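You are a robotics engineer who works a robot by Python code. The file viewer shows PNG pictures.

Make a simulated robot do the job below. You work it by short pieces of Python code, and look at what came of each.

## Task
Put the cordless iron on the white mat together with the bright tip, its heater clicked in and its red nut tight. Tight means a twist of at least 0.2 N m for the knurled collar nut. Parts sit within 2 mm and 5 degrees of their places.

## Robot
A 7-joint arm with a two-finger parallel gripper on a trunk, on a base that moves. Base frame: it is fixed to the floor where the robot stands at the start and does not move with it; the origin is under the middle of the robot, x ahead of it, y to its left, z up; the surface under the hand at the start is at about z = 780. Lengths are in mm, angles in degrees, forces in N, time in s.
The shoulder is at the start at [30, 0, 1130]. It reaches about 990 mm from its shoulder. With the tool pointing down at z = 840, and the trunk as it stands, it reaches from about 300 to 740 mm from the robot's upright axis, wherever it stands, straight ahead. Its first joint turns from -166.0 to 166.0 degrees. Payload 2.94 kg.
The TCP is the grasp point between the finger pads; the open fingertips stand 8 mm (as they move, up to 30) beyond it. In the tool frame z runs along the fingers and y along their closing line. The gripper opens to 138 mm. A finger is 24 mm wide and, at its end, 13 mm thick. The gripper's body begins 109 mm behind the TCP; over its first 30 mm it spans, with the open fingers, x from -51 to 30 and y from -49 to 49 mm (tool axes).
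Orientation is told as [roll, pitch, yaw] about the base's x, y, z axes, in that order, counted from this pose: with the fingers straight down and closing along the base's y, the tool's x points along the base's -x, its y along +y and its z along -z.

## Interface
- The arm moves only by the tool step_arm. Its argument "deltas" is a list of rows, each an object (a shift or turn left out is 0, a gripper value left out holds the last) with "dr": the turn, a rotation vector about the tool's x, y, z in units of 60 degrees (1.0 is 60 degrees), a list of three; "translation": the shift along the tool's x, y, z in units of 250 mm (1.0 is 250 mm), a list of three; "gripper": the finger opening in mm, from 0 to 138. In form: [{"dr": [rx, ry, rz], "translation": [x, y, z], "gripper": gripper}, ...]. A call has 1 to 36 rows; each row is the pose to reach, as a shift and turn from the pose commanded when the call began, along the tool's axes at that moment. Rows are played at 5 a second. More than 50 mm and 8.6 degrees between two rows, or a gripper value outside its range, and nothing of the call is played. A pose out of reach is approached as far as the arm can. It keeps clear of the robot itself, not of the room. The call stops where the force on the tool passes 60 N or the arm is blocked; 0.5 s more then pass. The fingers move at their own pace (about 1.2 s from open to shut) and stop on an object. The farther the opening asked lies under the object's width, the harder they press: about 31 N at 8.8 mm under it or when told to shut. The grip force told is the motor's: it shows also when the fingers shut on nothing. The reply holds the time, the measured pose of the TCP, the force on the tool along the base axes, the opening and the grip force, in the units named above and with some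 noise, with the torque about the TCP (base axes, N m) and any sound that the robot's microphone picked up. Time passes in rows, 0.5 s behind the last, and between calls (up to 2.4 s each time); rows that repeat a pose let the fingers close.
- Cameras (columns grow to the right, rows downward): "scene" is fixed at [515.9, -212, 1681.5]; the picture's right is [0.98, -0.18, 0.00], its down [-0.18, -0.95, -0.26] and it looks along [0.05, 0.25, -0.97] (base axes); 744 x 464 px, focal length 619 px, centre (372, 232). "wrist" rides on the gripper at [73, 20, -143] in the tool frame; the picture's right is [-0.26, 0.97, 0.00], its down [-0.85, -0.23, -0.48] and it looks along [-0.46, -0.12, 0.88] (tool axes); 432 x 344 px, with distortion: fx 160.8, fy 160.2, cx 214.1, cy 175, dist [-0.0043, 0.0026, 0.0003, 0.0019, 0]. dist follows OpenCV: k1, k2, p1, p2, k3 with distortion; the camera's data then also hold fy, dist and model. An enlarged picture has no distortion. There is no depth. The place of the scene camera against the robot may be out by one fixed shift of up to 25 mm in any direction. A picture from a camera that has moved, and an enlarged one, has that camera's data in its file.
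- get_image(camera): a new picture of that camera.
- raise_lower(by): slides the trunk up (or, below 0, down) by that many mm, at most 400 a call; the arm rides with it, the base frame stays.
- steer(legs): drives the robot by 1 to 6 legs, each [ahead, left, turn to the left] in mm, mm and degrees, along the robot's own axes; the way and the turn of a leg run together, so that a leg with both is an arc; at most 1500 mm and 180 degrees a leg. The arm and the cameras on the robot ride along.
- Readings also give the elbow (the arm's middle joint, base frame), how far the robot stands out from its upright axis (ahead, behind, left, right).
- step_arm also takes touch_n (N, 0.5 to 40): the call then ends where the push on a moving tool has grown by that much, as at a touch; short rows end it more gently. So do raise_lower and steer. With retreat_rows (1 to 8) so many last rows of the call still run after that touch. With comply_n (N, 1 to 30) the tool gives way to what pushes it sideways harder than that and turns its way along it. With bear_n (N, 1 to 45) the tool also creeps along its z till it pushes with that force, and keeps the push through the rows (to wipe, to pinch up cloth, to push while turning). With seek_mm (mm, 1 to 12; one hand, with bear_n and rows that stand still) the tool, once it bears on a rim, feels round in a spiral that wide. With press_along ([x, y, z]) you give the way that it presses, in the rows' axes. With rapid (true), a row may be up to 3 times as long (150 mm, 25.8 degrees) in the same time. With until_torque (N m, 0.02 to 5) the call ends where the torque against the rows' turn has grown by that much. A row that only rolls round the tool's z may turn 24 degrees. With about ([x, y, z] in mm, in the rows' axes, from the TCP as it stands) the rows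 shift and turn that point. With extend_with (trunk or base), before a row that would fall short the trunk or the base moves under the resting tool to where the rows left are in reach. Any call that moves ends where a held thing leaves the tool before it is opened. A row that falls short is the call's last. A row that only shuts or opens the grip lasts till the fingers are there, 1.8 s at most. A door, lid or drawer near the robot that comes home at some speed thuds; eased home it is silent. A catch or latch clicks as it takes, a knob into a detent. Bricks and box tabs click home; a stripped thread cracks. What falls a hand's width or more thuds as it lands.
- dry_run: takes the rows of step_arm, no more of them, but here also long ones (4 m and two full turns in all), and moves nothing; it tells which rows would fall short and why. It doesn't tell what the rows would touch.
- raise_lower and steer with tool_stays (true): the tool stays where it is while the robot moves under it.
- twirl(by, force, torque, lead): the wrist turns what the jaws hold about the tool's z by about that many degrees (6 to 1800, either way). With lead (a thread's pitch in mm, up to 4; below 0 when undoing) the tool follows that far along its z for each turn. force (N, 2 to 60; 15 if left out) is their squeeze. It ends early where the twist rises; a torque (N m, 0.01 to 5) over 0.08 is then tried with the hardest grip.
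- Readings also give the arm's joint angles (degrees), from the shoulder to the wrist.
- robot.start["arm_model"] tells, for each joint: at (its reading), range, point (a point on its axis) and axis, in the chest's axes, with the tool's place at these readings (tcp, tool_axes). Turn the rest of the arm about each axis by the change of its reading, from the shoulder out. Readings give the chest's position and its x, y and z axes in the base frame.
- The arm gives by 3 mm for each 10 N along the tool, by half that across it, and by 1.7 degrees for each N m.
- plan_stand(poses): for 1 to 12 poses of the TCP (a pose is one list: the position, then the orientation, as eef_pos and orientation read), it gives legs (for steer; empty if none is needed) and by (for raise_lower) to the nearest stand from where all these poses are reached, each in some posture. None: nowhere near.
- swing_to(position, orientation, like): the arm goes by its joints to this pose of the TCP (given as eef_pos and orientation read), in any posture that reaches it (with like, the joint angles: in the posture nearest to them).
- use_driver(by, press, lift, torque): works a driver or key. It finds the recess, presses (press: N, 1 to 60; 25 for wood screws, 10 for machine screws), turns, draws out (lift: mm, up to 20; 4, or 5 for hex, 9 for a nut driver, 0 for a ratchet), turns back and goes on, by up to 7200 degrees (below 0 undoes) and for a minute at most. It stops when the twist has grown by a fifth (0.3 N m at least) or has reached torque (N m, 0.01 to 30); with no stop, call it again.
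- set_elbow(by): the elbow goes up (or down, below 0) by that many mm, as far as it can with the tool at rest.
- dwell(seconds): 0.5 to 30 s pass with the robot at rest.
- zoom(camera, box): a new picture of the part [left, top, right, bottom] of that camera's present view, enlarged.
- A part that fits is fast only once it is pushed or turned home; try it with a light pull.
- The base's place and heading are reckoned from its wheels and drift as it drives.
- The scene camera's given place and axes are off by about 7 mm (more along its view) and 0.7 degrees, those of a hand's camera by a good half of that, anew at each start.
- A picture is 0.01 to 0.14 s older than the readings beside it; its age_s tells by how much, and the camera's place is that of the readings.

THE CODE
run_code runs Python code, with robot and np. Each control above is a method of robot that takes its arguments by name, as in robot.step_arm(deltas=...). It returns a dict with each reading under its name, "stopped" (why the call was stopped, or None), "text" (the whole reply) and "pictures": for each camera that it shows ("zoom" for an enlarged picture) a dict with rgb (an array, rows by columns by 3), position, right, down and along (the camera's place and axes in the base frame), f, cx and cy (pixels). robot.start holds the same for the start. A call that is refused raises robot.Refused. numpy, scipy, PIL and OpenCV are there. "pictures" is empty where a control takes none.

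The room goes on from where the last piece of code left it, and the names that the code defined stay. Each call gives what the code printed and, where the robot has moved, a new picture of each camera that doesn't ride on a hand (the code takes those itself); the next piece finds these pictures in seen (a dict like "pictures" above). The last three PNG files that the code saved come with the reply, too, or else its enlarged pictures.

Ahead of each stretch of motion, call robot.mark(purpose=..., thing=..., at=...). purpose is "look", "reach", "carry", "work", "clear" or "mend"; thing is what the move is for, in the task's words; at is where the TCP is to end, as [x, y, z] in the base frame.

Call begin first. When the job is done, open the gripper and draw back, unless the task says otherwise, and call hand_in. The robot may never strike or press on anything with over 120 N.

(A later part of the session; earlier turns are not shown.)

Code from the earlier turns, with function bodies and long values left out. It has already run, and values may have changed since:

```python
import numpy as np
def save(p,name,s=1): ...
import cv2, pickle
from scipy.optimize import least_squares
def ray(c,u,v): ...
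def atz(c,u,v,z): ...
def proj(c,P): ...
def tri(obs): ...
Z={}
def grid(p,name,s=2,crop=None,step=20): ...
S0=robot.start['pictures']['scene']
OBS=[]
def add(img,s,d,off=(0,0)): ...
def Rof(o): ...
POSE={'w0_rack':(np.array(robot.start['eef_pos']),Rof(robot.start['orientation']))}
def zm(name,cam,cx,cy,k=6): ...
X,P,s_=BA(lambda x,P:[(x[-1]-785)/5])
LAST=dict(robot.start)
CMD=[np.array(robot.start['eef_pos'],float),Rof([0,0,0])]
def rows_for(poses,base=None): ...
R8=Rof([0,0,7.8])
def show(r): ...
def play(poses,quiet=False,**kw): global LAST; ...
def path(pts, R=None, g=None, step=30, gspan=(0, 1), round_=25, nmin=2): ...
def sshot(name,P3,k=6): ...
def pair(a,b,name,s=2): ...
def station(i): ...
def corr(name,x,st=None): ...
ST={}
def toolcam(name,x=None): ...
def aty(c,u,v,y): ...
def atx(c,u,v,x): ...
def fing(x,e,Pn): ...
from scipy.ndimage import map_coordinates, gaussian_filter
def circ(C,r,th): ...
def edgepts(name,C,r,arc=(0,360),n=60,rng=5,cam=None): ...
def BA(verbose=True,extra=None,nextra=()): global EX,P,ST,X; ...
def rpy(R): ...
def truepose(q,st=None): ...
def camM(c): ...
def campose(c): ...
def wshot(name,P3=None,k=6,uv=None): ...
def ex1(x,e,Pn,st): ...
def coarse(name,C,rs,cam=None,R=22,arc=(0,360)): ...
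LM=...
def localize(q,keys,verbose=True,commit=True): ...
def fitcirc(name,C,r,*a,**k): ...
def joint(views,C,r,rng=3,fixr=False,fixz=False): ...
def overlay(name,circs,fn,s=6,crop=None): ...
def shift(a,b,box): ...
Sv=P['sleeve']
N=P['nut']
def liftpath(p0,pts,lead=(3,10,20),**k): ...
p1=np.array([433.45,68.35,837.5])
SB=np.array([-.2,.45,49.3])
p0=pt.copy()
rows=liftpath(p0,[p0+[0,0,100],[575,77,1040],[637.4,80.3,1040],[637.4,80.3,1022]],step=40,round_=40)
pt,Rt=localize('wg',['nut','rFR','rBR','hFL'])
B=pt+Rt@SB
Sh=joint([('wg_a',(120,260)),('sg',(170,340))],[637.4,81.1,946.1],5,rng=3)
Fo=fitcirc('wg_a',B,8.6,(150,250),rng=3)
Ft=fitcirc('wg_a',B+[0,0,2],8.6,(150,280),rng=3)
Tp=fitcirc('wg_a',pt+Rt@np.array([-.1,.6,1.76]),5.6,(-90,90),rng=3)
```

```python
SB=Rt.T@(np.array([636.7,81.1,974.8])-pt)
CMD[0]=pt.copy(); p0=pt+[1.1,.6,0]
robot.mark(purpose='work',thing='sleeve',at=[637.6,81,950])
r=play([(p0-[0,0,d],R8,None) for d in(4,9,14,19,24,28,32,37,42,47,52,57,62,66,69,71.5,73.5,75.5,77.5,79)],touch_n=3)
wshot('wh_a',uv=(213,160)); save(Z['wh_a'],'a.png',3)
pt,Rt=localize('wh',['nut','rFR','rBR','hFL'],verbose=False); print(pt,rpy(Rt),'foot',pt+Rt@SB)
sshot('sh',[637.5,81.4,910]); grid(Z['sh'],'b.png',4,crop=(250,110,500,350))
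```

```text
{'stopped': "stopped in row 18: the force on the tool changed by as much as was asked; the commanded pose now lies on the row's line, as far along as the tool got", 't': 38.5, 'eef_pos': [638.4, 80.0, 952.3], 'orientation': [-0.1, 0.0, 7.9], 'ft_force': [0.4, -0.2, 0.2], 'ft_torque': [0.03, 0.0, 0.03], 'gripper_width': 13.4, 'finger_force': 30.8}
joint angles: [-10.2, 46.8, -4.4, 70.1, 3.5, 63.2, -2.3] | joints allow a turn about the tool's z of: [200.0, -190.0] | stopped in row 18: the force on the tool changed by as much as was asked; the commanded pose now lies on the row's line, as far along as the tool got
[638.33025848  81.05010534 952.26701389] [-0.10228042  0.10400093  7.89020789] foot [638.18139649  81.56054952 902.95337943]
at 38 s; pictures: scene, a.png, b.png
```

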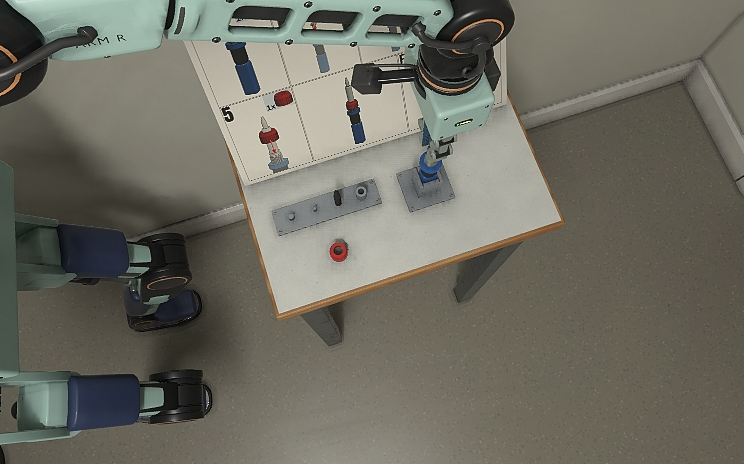

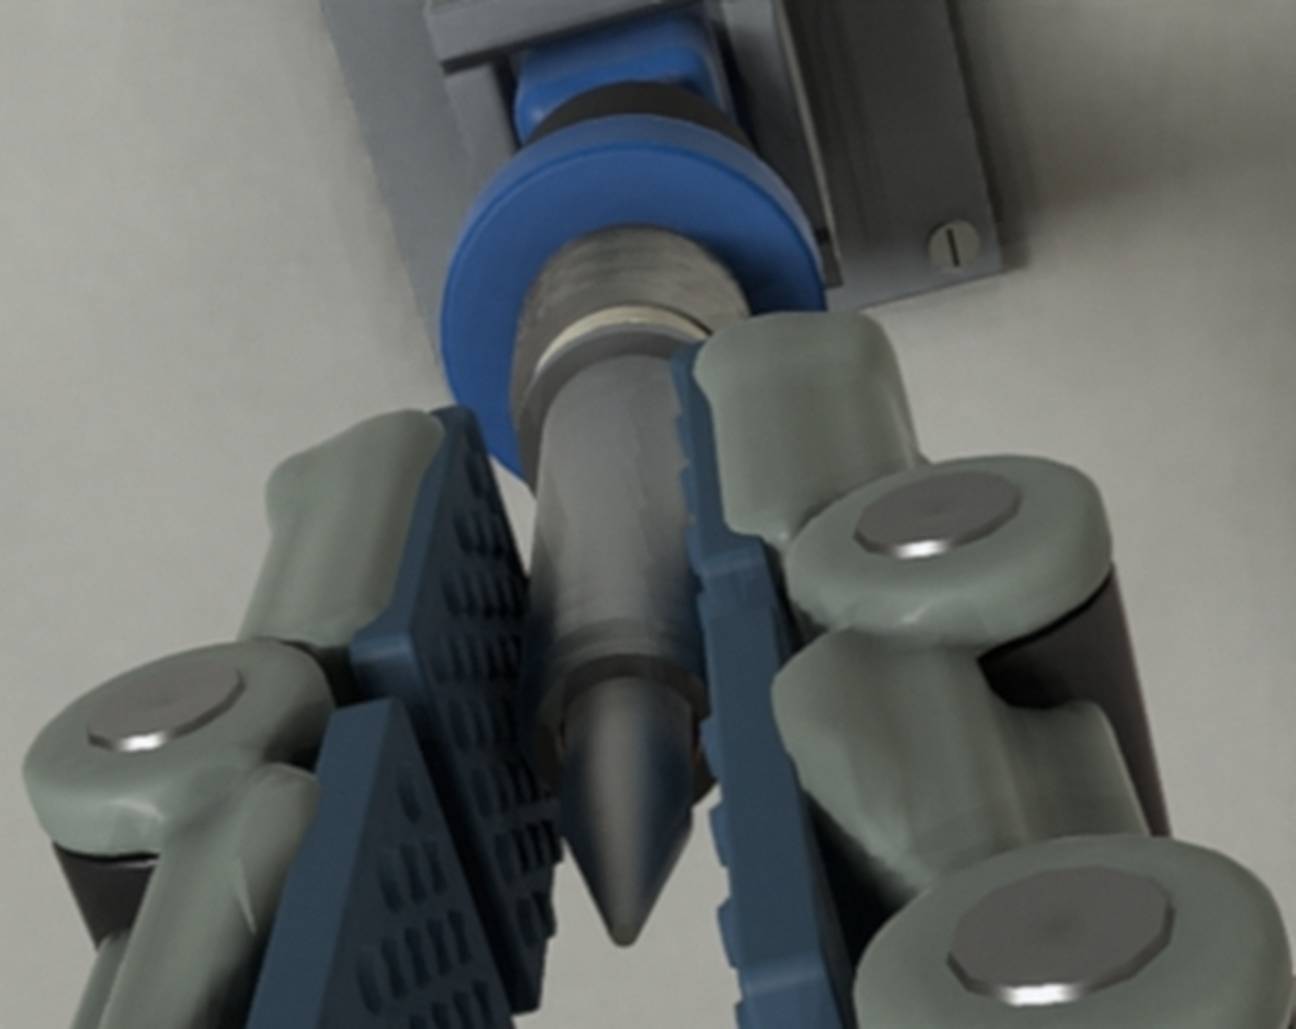

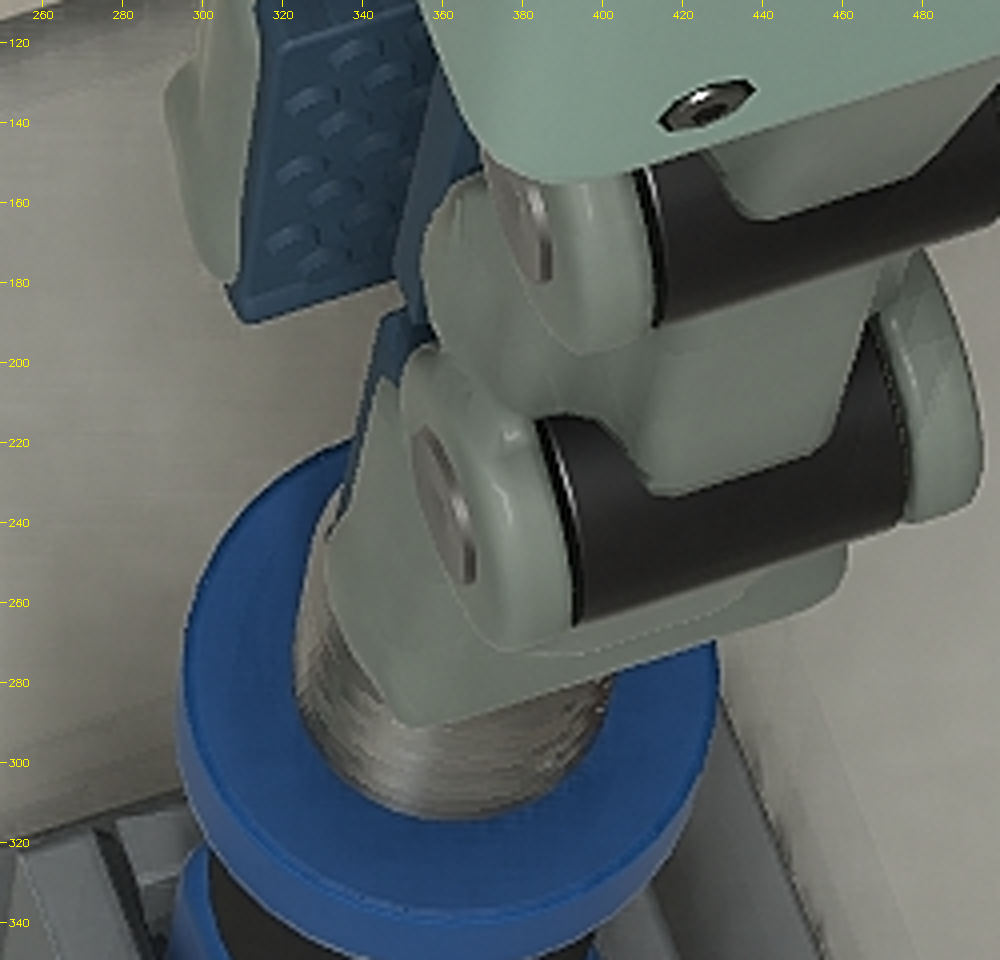

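```python
zm('s_p5','scene',273,145,6); grid(Z['s_p5'],'a.png',3,crop=(250,40,520,420))
c=robot.get_image(camera='wrist')['pictures']['wrist']; save(c,'b.png',2)
zm('s_p6','scene',354,108,6); grid(Z['s_p6'],'c.png',3,crop=(290,20,460,330))
```

```text
at 38 s; pictures: a.png, b.png, c.png
```

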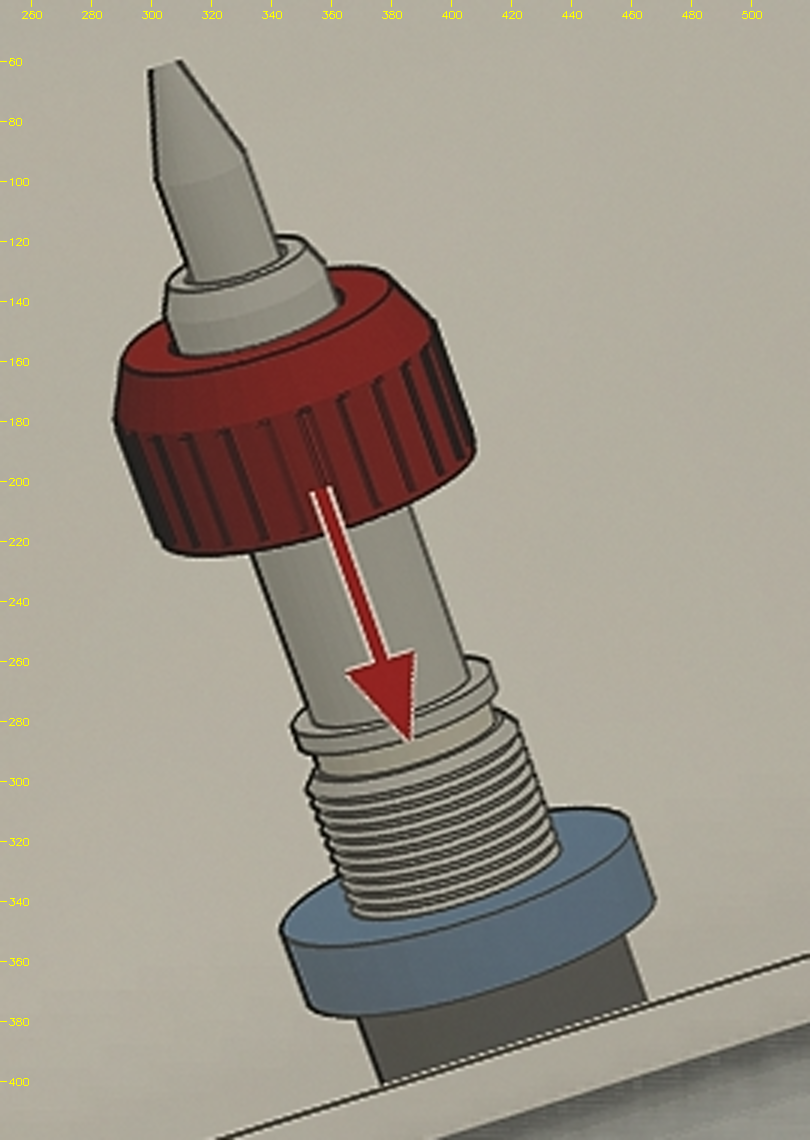

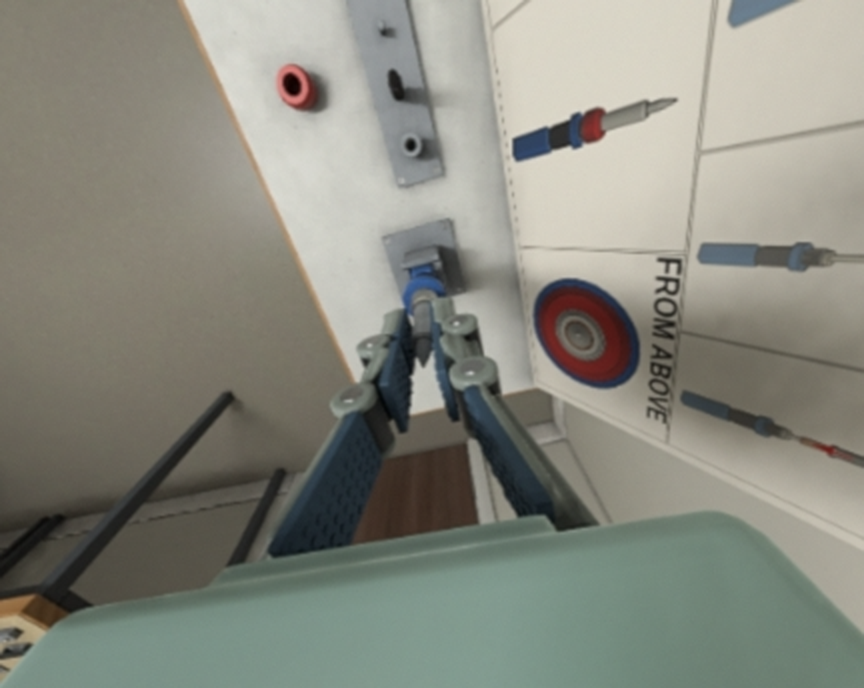

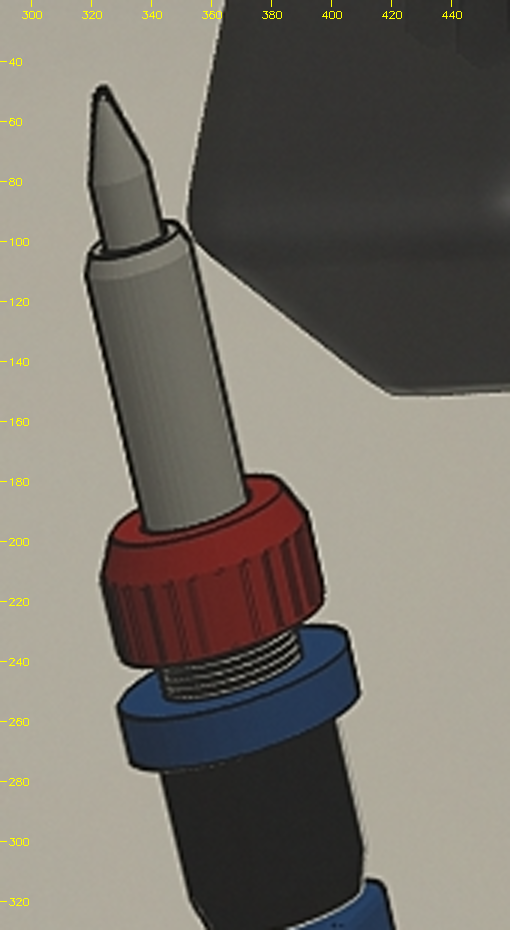

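```python
B=np.array([P[k] for k in P if k[0]=='b']); c0=B.mean(0); nb=np.linalg.svd(B-c0)[2][2]; nb*=-np.sign(nb[1])
e1=np.cross([0,0,1],nb); e1/=np.linalg.norm(e1); e1*=np.sign(e1[0]); e2=np.cross(nb,e1); e2*=np.sign(e2[2])
def rect(name,uv,w,h,s):
    c=corr(name,X); d=ray(c,*uv); o=c['position']; m=o+d*((c0-o)@nb)/(d@nb)
    a,b=np.meshgrid((np.arange(int(w*s))/s-w/2),-(np.arange(int(h*s))/s-h/2))
    Q=m+a.reshape(-1,1)*e1+b.reshape(-1,1)*e2; q=(proj(c,Q)-.5).astype(np.float32)
    return cv2.remap(Z[name]['rgb'],q[:,0].reshape(a.shape),q[:,1].reshape(a.shape),cv2.INTER_CUBIC)
A=rect('s_p5',(365,235),55,110,10); Bm=rect('s_p6',(352,180),40,80,13.75)
grid(np.hstack([A,Bm]),'a.png',1,step=50)
col=joint([('wg_a',(100,300)),('sg',(140,220))],[637.5,81.2,884.5],15,rng=4); print(col)
print(joint([('wb_a',(60,300)),('s9',(130,400))],[637.5,81.2,884.5],15,rng=4))
print(joint([('w1_d',(120,240)),('s_handle',(130,400))],[637.5,81.2,884.5],15,rng=4))
```

```text
(array([637.81587468,  81.53246546, 882.47059282]), np.float64(15.164306988177685), np.float64(0.004970937034191714))
(array([637.58991529,  81.45304189, 882.78206363]), np.float64(15.04165462036508), np.float64(0.0540266531393625))
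(array([637.58119407,  80.78464905, 884.30043844]), np.float64(15.015355512692873), np.float64(0.06144303867490919))
at 38 s; pictures: a.png
```

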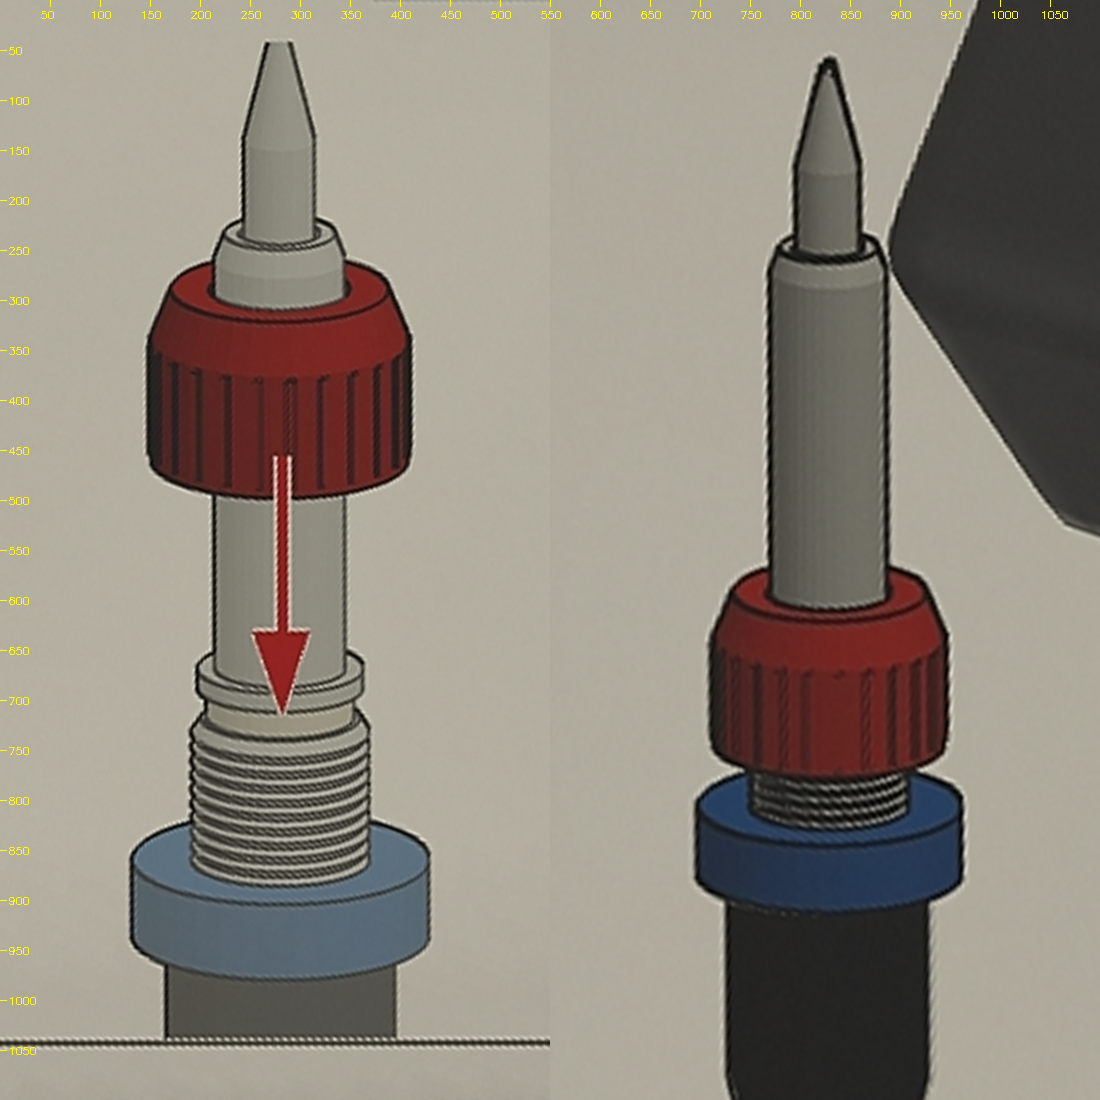

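```python
# hinge disc of the -y finger, seen by both cameras at stations w5/s5, wb/sb, wg/sg
for w,s,uw,us,ends in [('w5_a','s5',(234,694),(432,308),((567,430),(903,323))),('wb_a','sb',(194,702),(449,281),((588,410),(936,299))),('wg_a','sg',(165,707),(474,261),((620,394),(975,286)))]:
    Q,e=tri([(corr(w,X),uw[0]/3,uw[1]/3),(corr(s,X),us[0]/4+250,us[1]/4+110)]); p_,R_=truepose(station(w)); q=R_.T@(Q-p_)
    cs=corr(s,X); E=[R_.T@(atz(cs,u/4+250,v/4+110,Q[2]-3.5)-p_) for u,v in ends]
    print(q.round(2),np.round(e,2),np.round(E,2).tolist(),'mid x',np.mean(E,0)[0].round(2))
prof=A[745:890,272:288].astype(float).mean((1,2)); prof-=gaussian_filter(prof,8)
f=np.linspace(.04,.15,500); amp=[abs(np.sum(prof*np.exp(2j*np.pi*k*np.arange(len(prof))))) for k in f]; print('pitch mm',1/f[np.argmax(amp)]/9.47)
```

```text
[ 15.4  -15.53 -13.44] [0.13 0.13] [[10.65, -22.51, -9.97], [-7.01, -22.49, -9.99]] mid x 1.82
[ 15.26 -17.96 -12.41] [0.32 0.32] [[10.77, -25.07, -8.89], [-6.9, -25.03, -8.94]] mid x 1.93
[ 15.02 -19.57 -11.97] [0.17 0.17] [[10.3, -26.59, -8.45], [-6.98, -26.81, -8.44]] mid x 1.66
pitch mm 1.4995080772099412
at 38 s; pictures: none, as the robot has not moved
```

```python
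for w,s,uw,us in [('w5_a','s5',(614,378),(282,257)),('wb_a','sb',(648,366),(258,165)),('wg_a','sg',(673,352),(250,95)),('wh_a','sh',(673,352),(246,322))]:
    Q,e=tri([(corr(w,X),uw[0]/3,uw[1]/3),(corr(s,X),us[0]/4+250,us[1]/4+110)]); p_,R_=truepose(station(w)); print((R_.T@(Q-p_)).round(2),np.round(e,2))
Q,e=tri([(corr('wh_a',X),165/3,707/3),(corr('sh',X),443/4+250,504/4+110)]); p_,R_=truepose('wh'); print('hinge',(R_.T@(Q-p_)).round(2),e)
ims=[]
for nm,crop,s in(('wg_a',(20,90,400,290),3),('sg',(280,90,520,270),4)):
    im=Z[nm]['rgb'][crop[1]:crop[3],crop[0]:crop[2]]; im=(255*(im/255.)**.7).astype(np.uint8); Z['tmp']={'rgb':np.pad(im,((crop[1],0),(crop[0],0),(0,0)))}
    grid(Z['tmp'],'a.png' if nm[0]=='w' else 'b.png',s+1,crop=crop,step=10)
```

```text
[13.57  3.22 23.09] [0.06 0.06]
[13.63  5.31 23.96] [0.21 0.21]
[13.49  6.97 24.98] [0.02 0.02]
[13.76  7.03 24.25] [0.02 0.02]
hinge [ 15.39 -19.37 -12.67] [np.float64(0.22846997301562366), np.float64(0.2284699730155234)]
at 38 s; pictures: a.png, b.png
```

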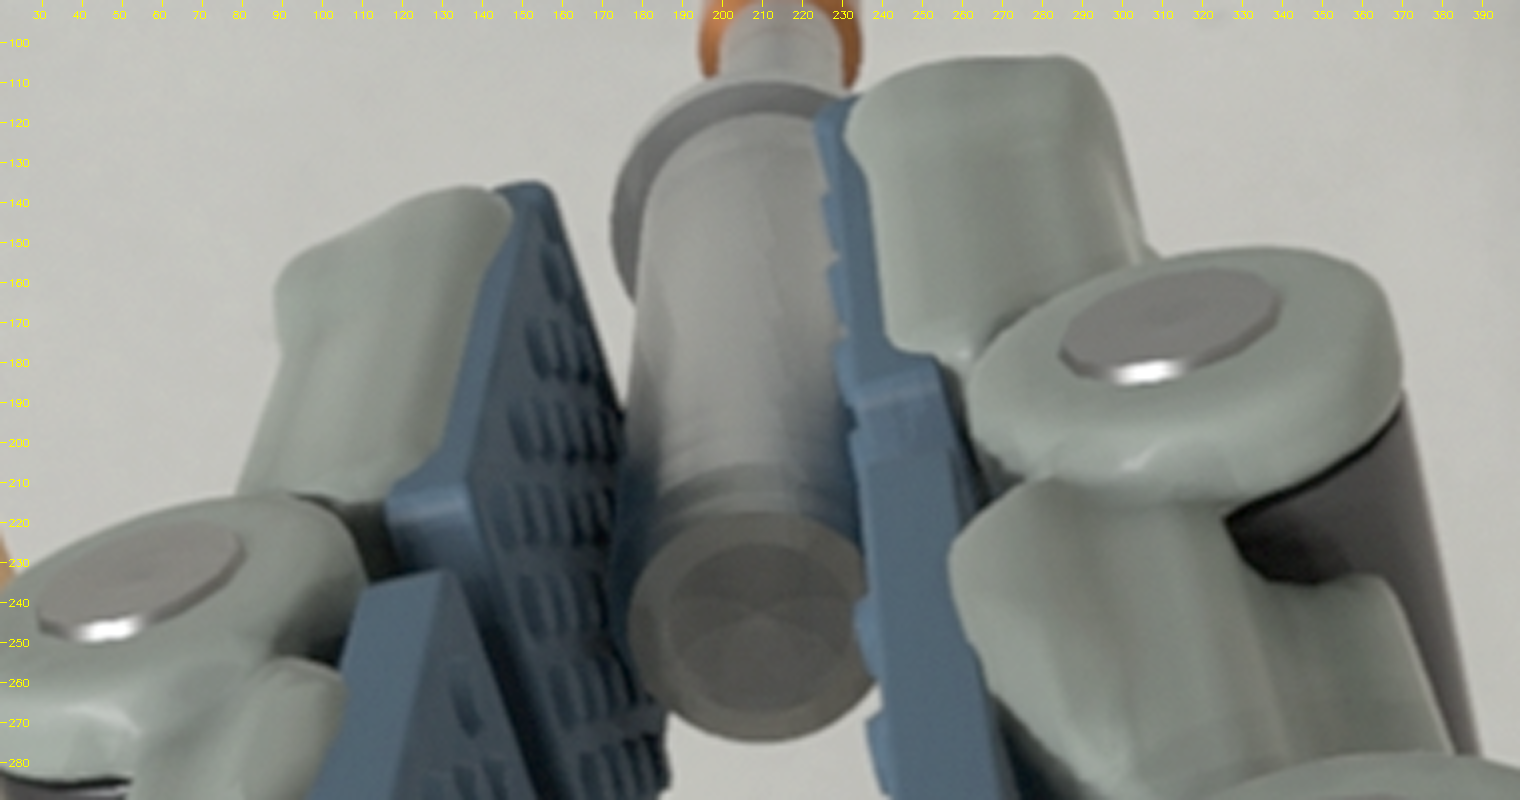

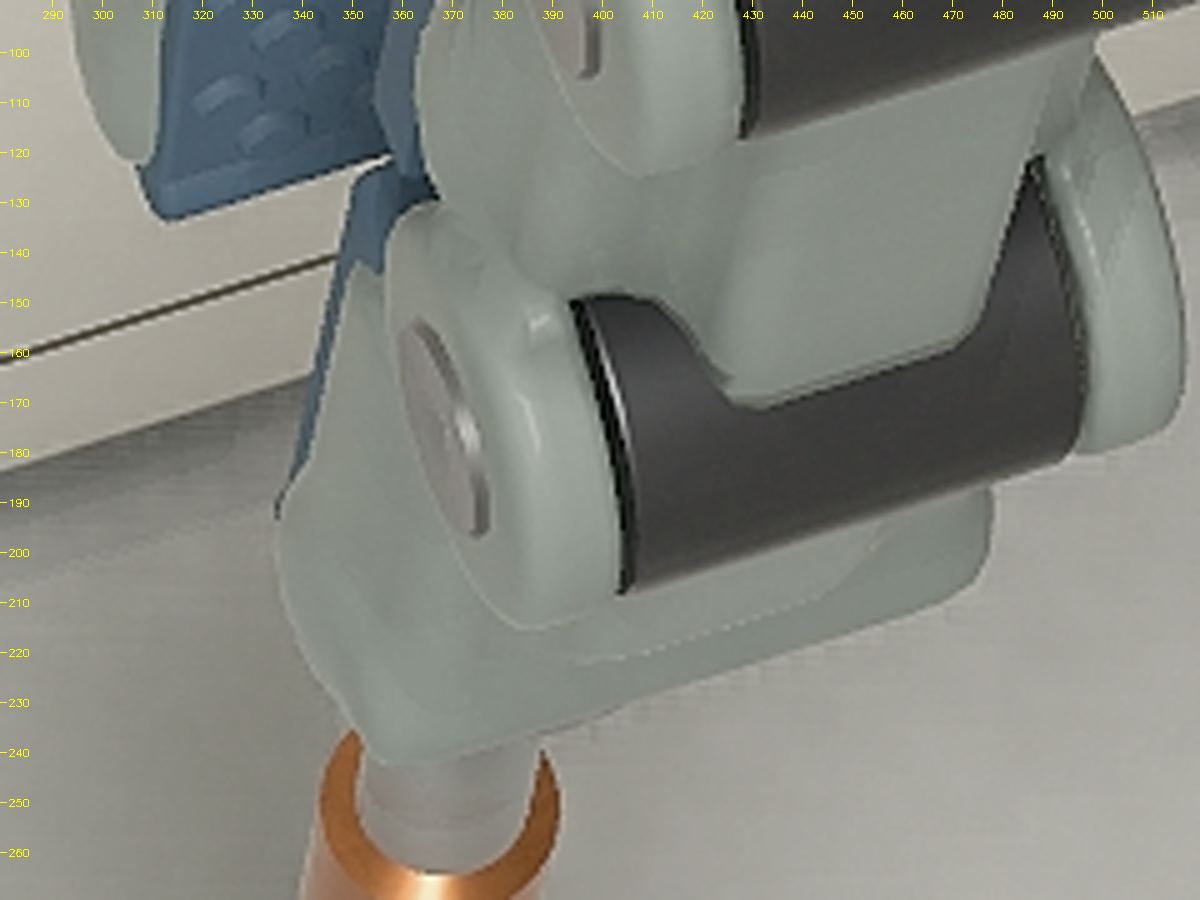

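```python
AX=np.array([1.8,.35,0])
pt,Rt=truepose('wh'); CMD[0]=pt.copy(); p0=pt+[-.3,0,0]
robot.mark(purpose='clear',thing='sleeve',at=[638,81,1015])
r=play([(p0,R8,30)],quiet=True)
g=N-R8@AX
robot.mark(purpose='reach',thing='red nut',at=[g[0],g[1],810])
r=play(path([p0+[0,0,70],[570,45,1005],[g[0],g[1],895],[g[0],g[1],830]],g=42,step=40,round_=30))
wshot('wi_a',uv=(213,160),k=4); save(Z['wi_a'],'a.png',2.5)
pt,Rt=localize('wi',['nut','rFL','rBL']); print(Rt.T@(N-pt))
sshot('si',[637.5,81.4,925]); save(Z['si'],'b.png',2)
```

```text
{'stopped': None, 't': 42.4, 'eef_pos': [495.3, 2.6, 830.8], 'orientation': [-0.1, -0.3, 7.9], 'ft_force': [0.1, 0.5, 0.2], 'ft_torque': [-0.03, 0.02, -0.05], 'gripper_width': 41.4, 'finger_force': 0.1}
joint angles: [-3.1, 39.7, -3.5, 109.7, 4.5, 30.5, -11.4] | joints allow a turn about the tool's z of: [230.0, -210.0]
  nut [-1.93 -0.82  0.  ] 4.97 0.055 6
  rFL [0.04 0.02 0.  ] 2.65 0.032 57
  rBL [-0.04 -0.03  0.  ] 2.64 0.034 58
wi corr [ 0.79  0.43  0.5   0.01  0.   -0.07] tcp [495.54   2.54 829.5 ] [ 0.   -0.15  7.87] res 0.5 2
[ 2.64346924  1.30461484 28.51873001]
at 42 s; pictures: scene, a.png, b.png
```

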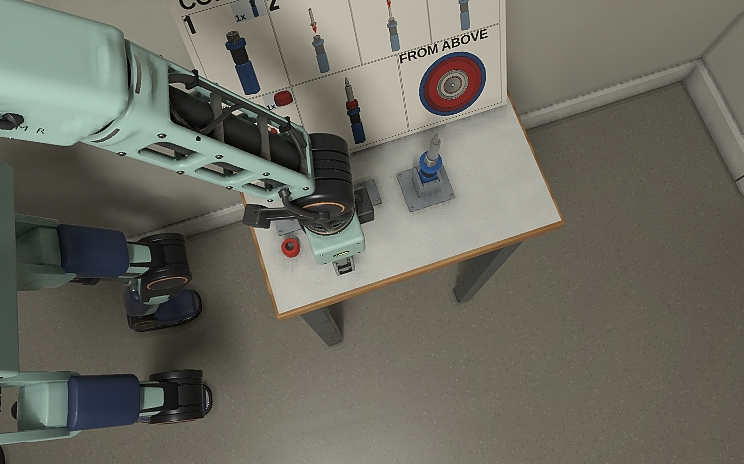

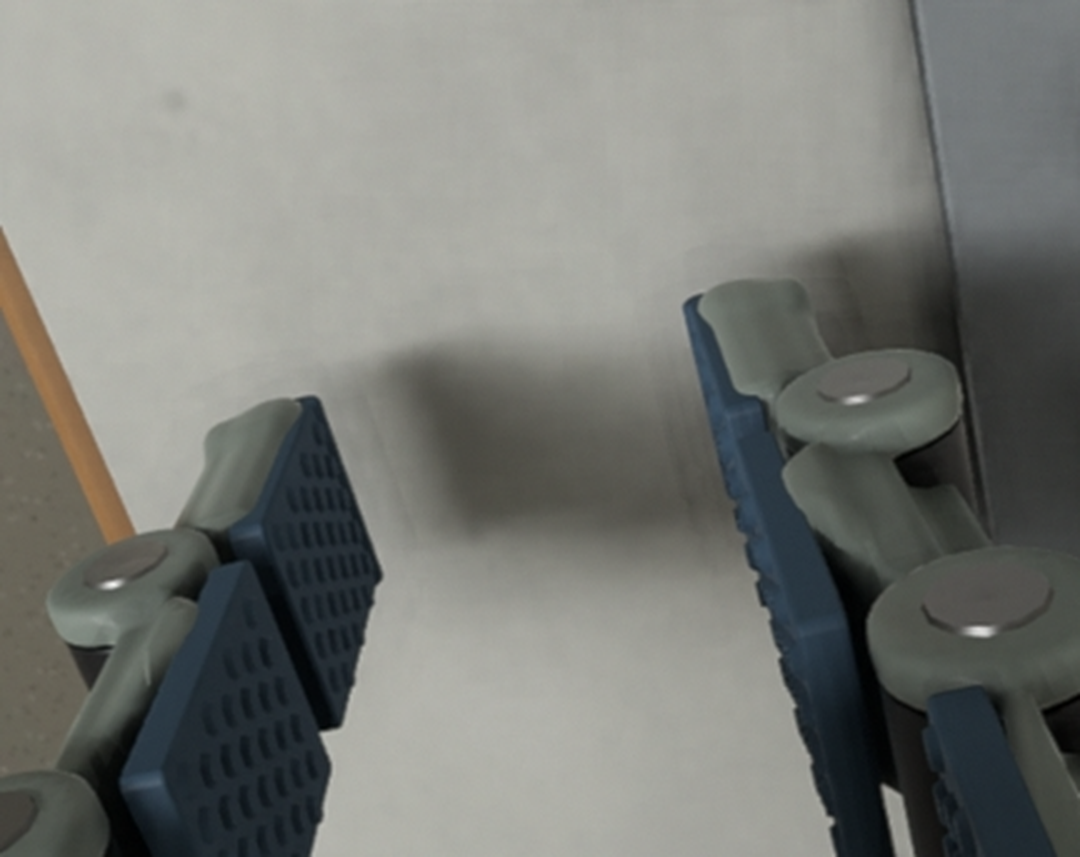

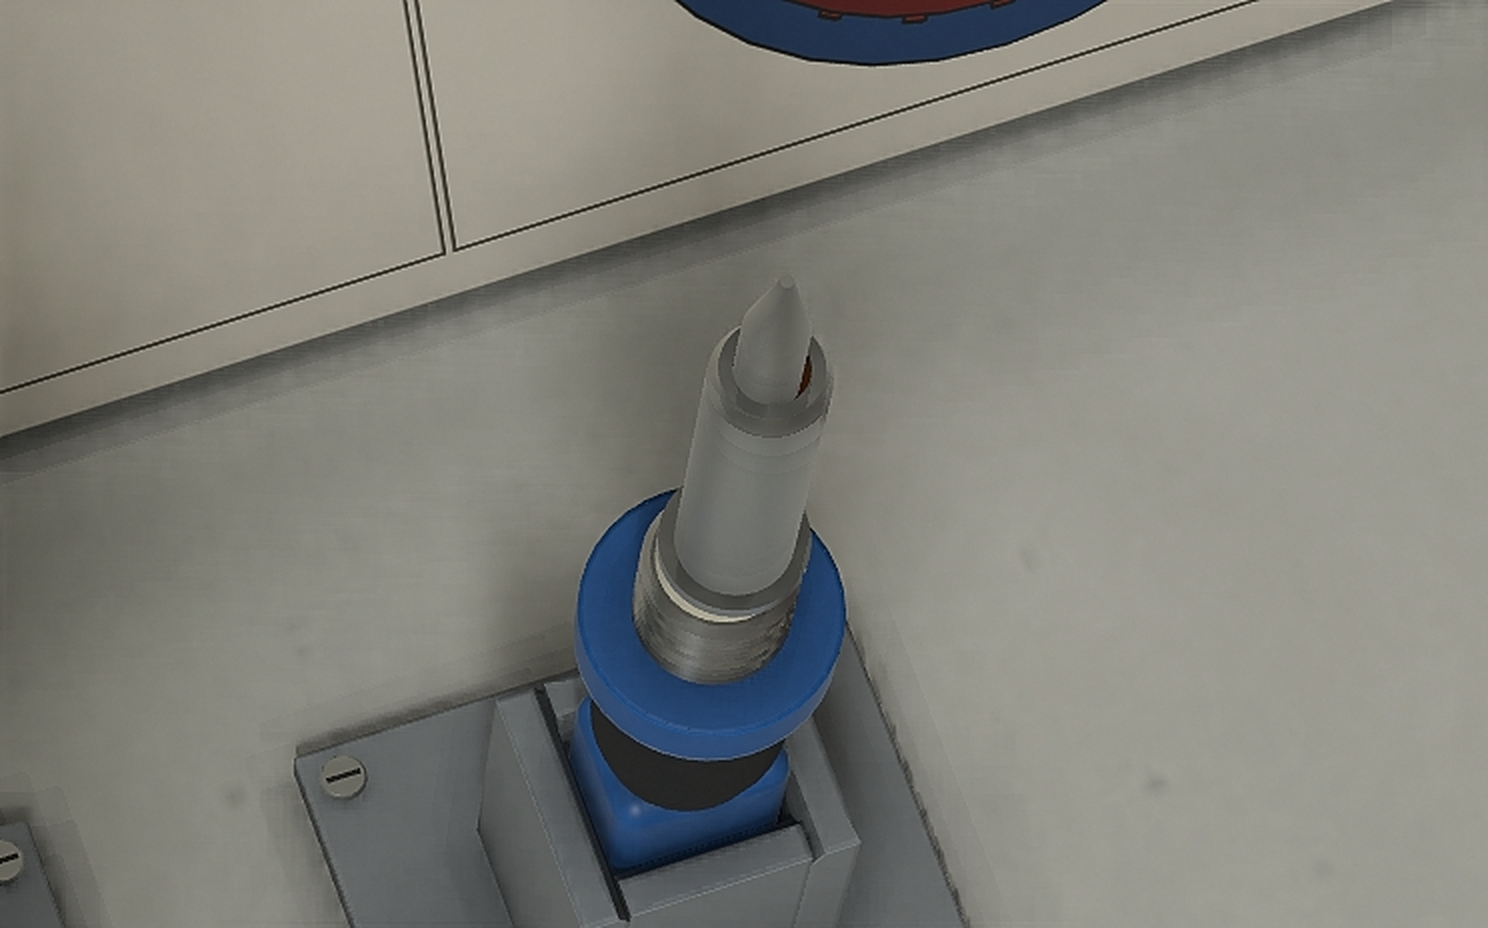

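```python
print(LAST['text'])
zm('sj','scene',292,243,6); save(Z['sj'],'a.png',1.7)
c=robot.get_image(camera='wrist')['pictures']['wrist']; save(c,'b.png',2.5)
Z['s_tmp']=S0; N2=atz(corr('s_tmp',X),290,246,801); print(N2)
wshot('wi_n',N2); save(Z['wi_n'],'c.png',2.5)
```

```text
t: 42.4
eef_pos: [495.3, 2.6, 830.8]
orientation: [-0.1, -0.3, 7.9]
ft_force: [0.1, 0.5, 0.2]
ft_torque: [-0.03, 0.02, -0.05]
gripper_width: 41.4
finger_force: 0.1
joint angles: [-3.1, 39.7, -3.5, 109.7, 4.5, 30.5, -11.4]
elbow: [287.6, 11.5, 1384.2]
joints allow a turn about the tool's z of: [230.0, -210.0]
trunk travel left (down, up): [-350.0, 104.0]
robot x, y, heading: [2.8, -1.2, 0.2]
stands out: [547.0, 283.0, 283.0, 283.0]
chest position: [-0.8, 1.1, 1130.1]
chest axes: [[1.0, 0.0, 0.0], [0.0, 1.0, 0.0], [0.0, 0.0, 1.0]]
[425.83226977  22.838007   801.        ]
at 42 s; pictures: a.png, b.png, c.png
```

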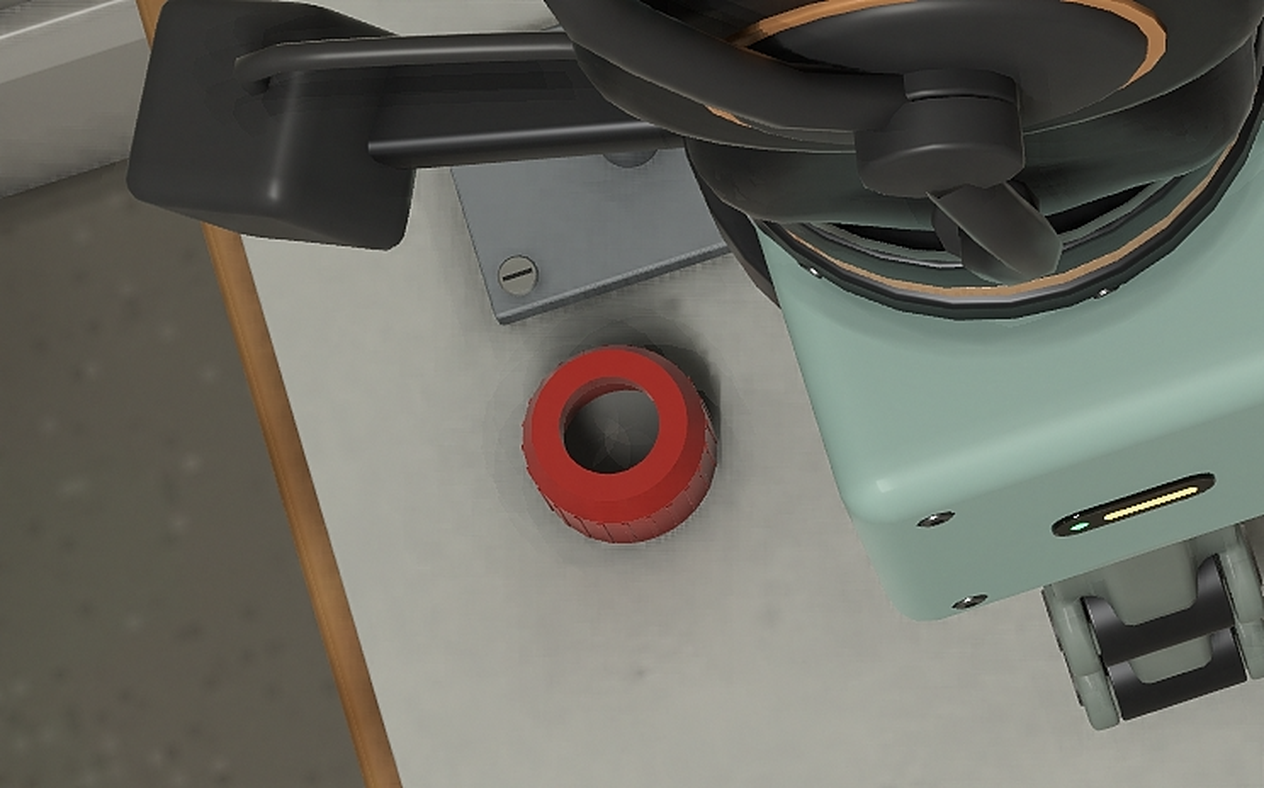

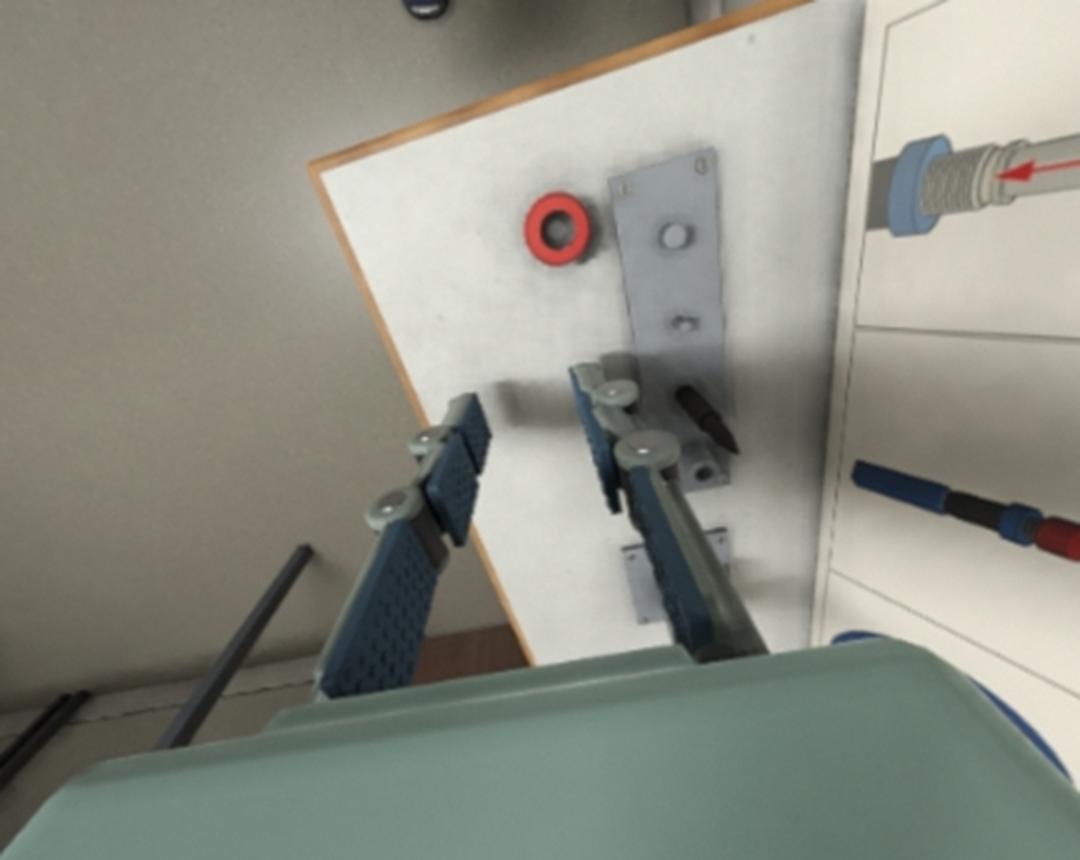

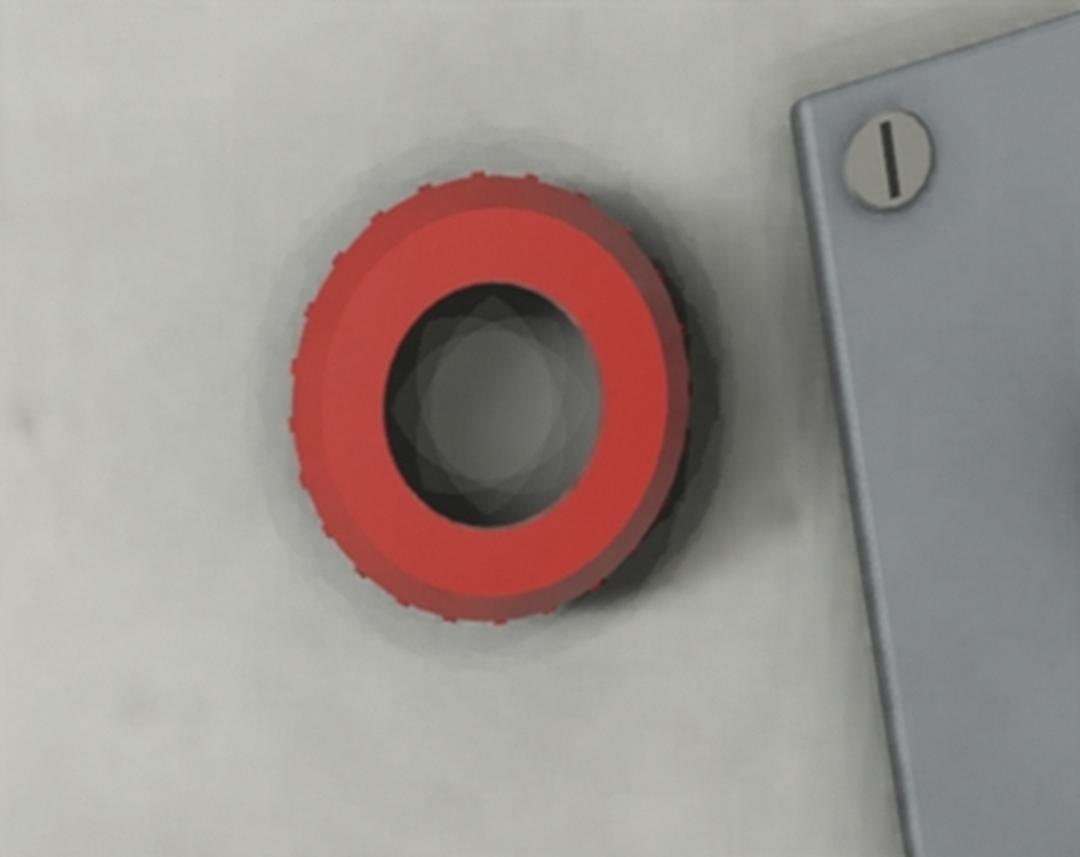

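```python
C=coarse('wi_n',N2,[7.03,11.1]); J=joint([('wi_n',(0,360)),('sj',(0,360))],C,7.03,rng=4); print(J, fitcirc('wi_n',C,7.03))
N=fitcirc('wi_n',C,7.03)[0]; P['nut_old']=P['nut']; P['nut']=N
R98=Rof([0,0,97.8]); g=N-R98@AX; print(g)
pt,Rt=truepose('wi'); CMD[0]=pt.copy()
rows=path([[470,10,848],[g[0],g[1],848],[g[0],g[1],830]],R=R98,g=42,step=30,round_=20)
print(len(rows),robot.dry_run(deltas=rows_for(rows))['text'])
robot.mark(purpose='reach',thing='red nut',at=[g[0],g[1],810])
r=play(rows)
wshot('wk_a',uv=(213,160),k=4); save(Z['wk_a'],'a.png',2.5)
pt,Rt=localize('wk',['nut','rFL','rBL']); print(Rt.T@(N-pt))
c=robot.get_image(camera='wrist')['pictures']['wrist']; save(c,'b.png',2)
```

```text
(array([425.52666859,  22.95478933, 800.61238229]), np.float64(7.010706813477627), np.float64(0.0542838781834174)) (array([425.58197446,  22.93797916, 801.        ]), np.float64(6.965455176876728), np.float64(0.03834915295742203), 60)
[425.68444817  24.76882572 801.        ]
18 every row is in reach
{'stopped': None, 't': 46.3, 'eef_pos': [424.8, 25.6, 830.9], 'orientation': [-0.1, 0.0, 97.9], 'ft_force': [0.4, 0.6, 0.9], 'ft_torque': [-0.01, 0.01, 0.01], 'gripper_width': 41.8, 'finger_force': 0.1}
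joint angles: [11.0, 34.7, 16.9, 123.5, -23.4, 24.7, -73.4] | joints allow a turn about the tool's z of: [320.0, -140.0]
  nut [ 0.01 -0.01  0.  ] 7.11 0.007 58
  rFL [-0.13  0.14  0.  ] 2.67 0.054 53
  rBL [-0.35  0.4   0.  ] 2.71 0.055 56
wk corr [-1.38  1.22  0.34  0.01  0.01 -0.  ] tcp [423.75  27.18 831.53] [-0.19  0.14 97.89] res 0.09 1
[ 4.3792405  -1.12848452 30.54023462]
at 46 s; pictures: scene, a.png, b.png
```

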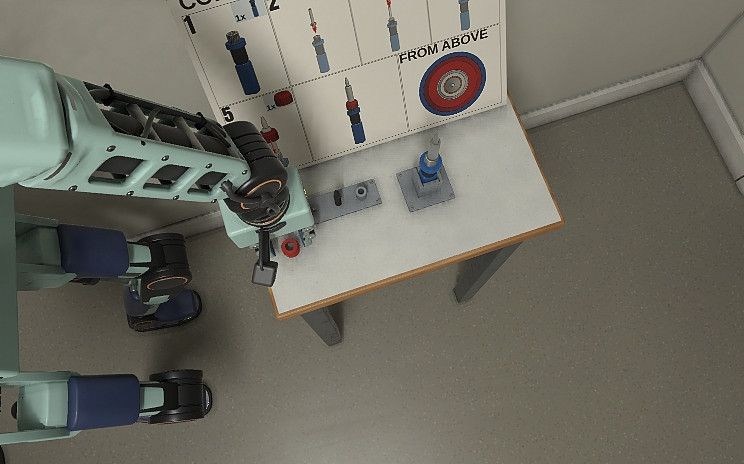

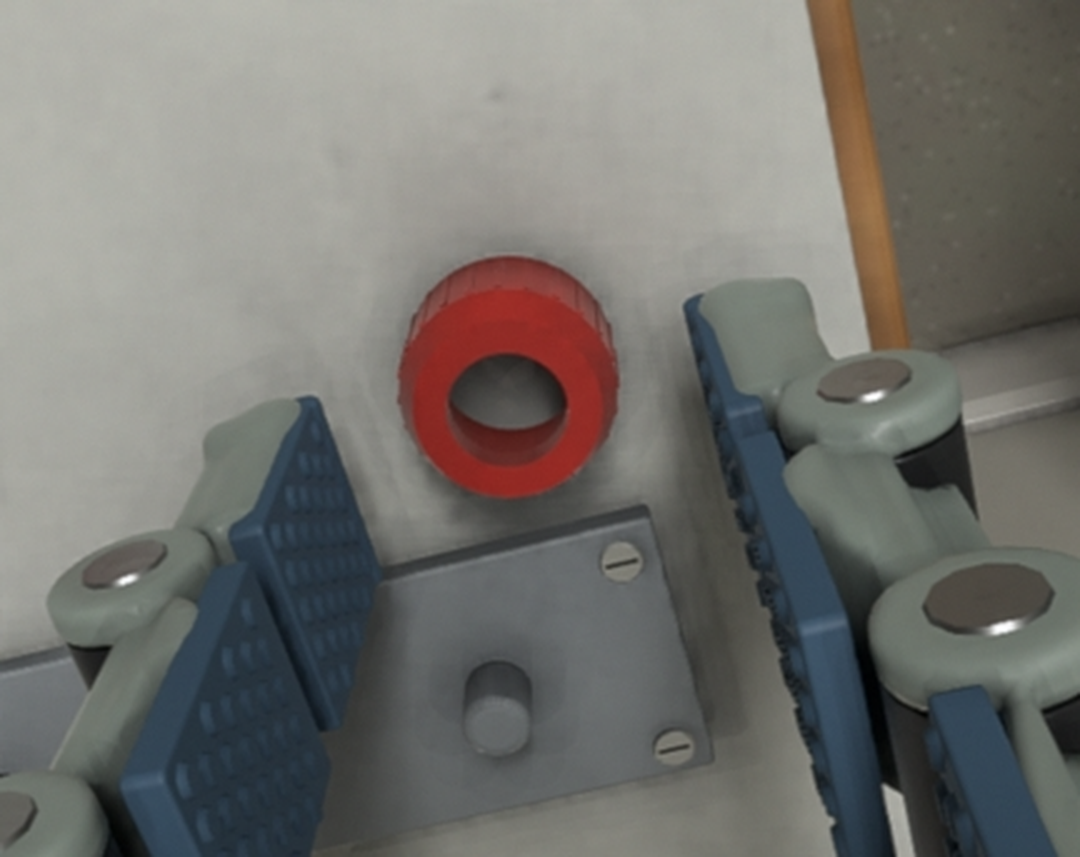

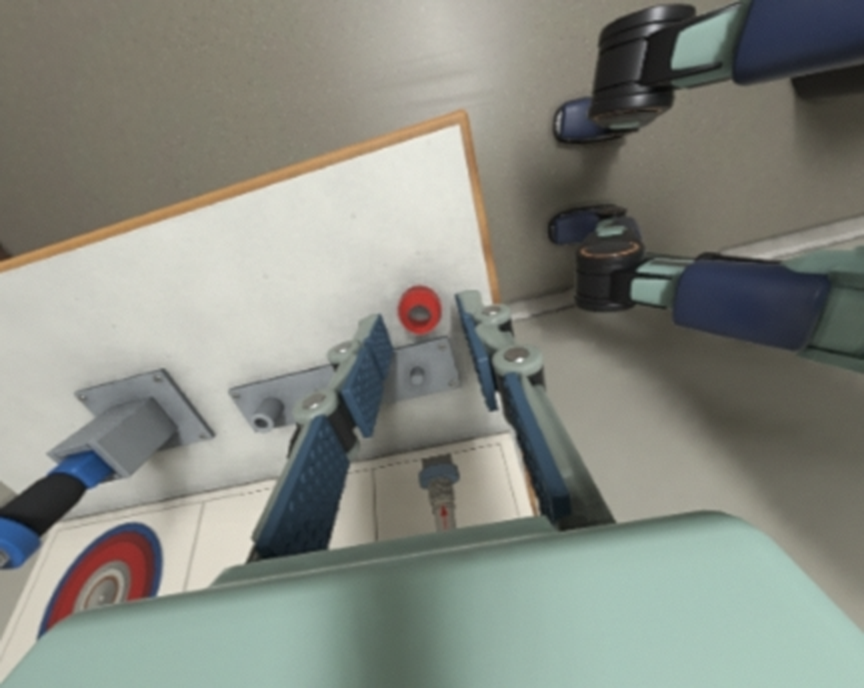

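```python
def localize2(q,keys,extra=()):
    OBS[:]=[o for o in OBS if not(station(o[0])==q)]
    c0=robot.get_image(camera='wrist')['pictures']['wrist']; Z[q+'_full']=c0; POSE[q+'_full']=campose(c0); ST[q]=np.zeros(6)
    for k in keys: wshot(q+'_'+k,uv=proj(corr(q+'_full',X),P[k])[0])
    for it in range(2):
        obs=list(extra)
        for k in keys:
            nm=q+'_'+k
            C=coarse(nm,P[k],LM[k],R=26 if it==0 else 6)
            C2,r,e,n=fitcirc(nm,C,LM[k][0],rng=2)
            if it: print(' ',k,(C2-P[k]).round(2),round(r,2),round(e,3),n)
            if e<.075 and n>25 and abs(r-LM[k][0])<.2: obs.append((nm,k,*proj(corr(nm,X),C2)[0]))
        def res(e):
            return np.concatenate([((proj(corr(nm,X,{q:e}),P[k])[0]-[u,v])/.6) for nm,k,u,v in obs]+[e[:3]/2,e[3:]/.15])
        s=least_squares(res,ST[q],loss='soft_l1',f_scale=2); ST[q]=s.x
    pt,Rt=truepose(q); print(q,'corr',ST[q].round(2),'tcp',pt.round(2),rpy(Rt).round(2),'res',np.abs(s.fun[:-6]).max().round(2),len(obs))
    return pt,Rt
pt,Rt=localize2('wk',['nut','rFL','rBL','rFR','rBR','hFL','hFR'],[('wk_a','rFL',621/2.5,561/2.5),('wk_a','rBL',674/2.5,747/2.5)])
Nn=fitcirc('wk_nut',N,7.03); print(Nn,Rt.T@(Nn[0]-pt))
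sshot('sk',N+[0,0,10]); save(Z['sk'],'a.png',2)
```

```text
nut [-0.02  0.02  0.  ] 7.05 0.005 56
  rFL [0.01 0.04 0.  ] 2.65 0.056 54
  rBL [-0.04  0.11  0.  ] 2.68 0.042 56
  rFR [-0.07 -0.54  0.  ] 2.7 0.069 53
  rBR [0.85 1.24 0.  ] 2.77 0.138 34
  hFL [-0.44 -0.33  0.  ] 2.98 0.058 53
  hFR [0.08 0.06 0.  ] 2.7 0.095 52
wk corr [-1.19  1.92 -1.26  0.04  0.07 -0.1 ] tcp [423.94  27.88 829.92] [-0.13  0.1  97.79] res 1.24 6
(array([425.60707981,  22.99462837, 801.        ]), np.float64(7.045678395919101), np.float64(0.011917543689260235), 58) [ 5.01766846 -0.92182116 28.93176706]
at 46 s; pictures: a.png
```

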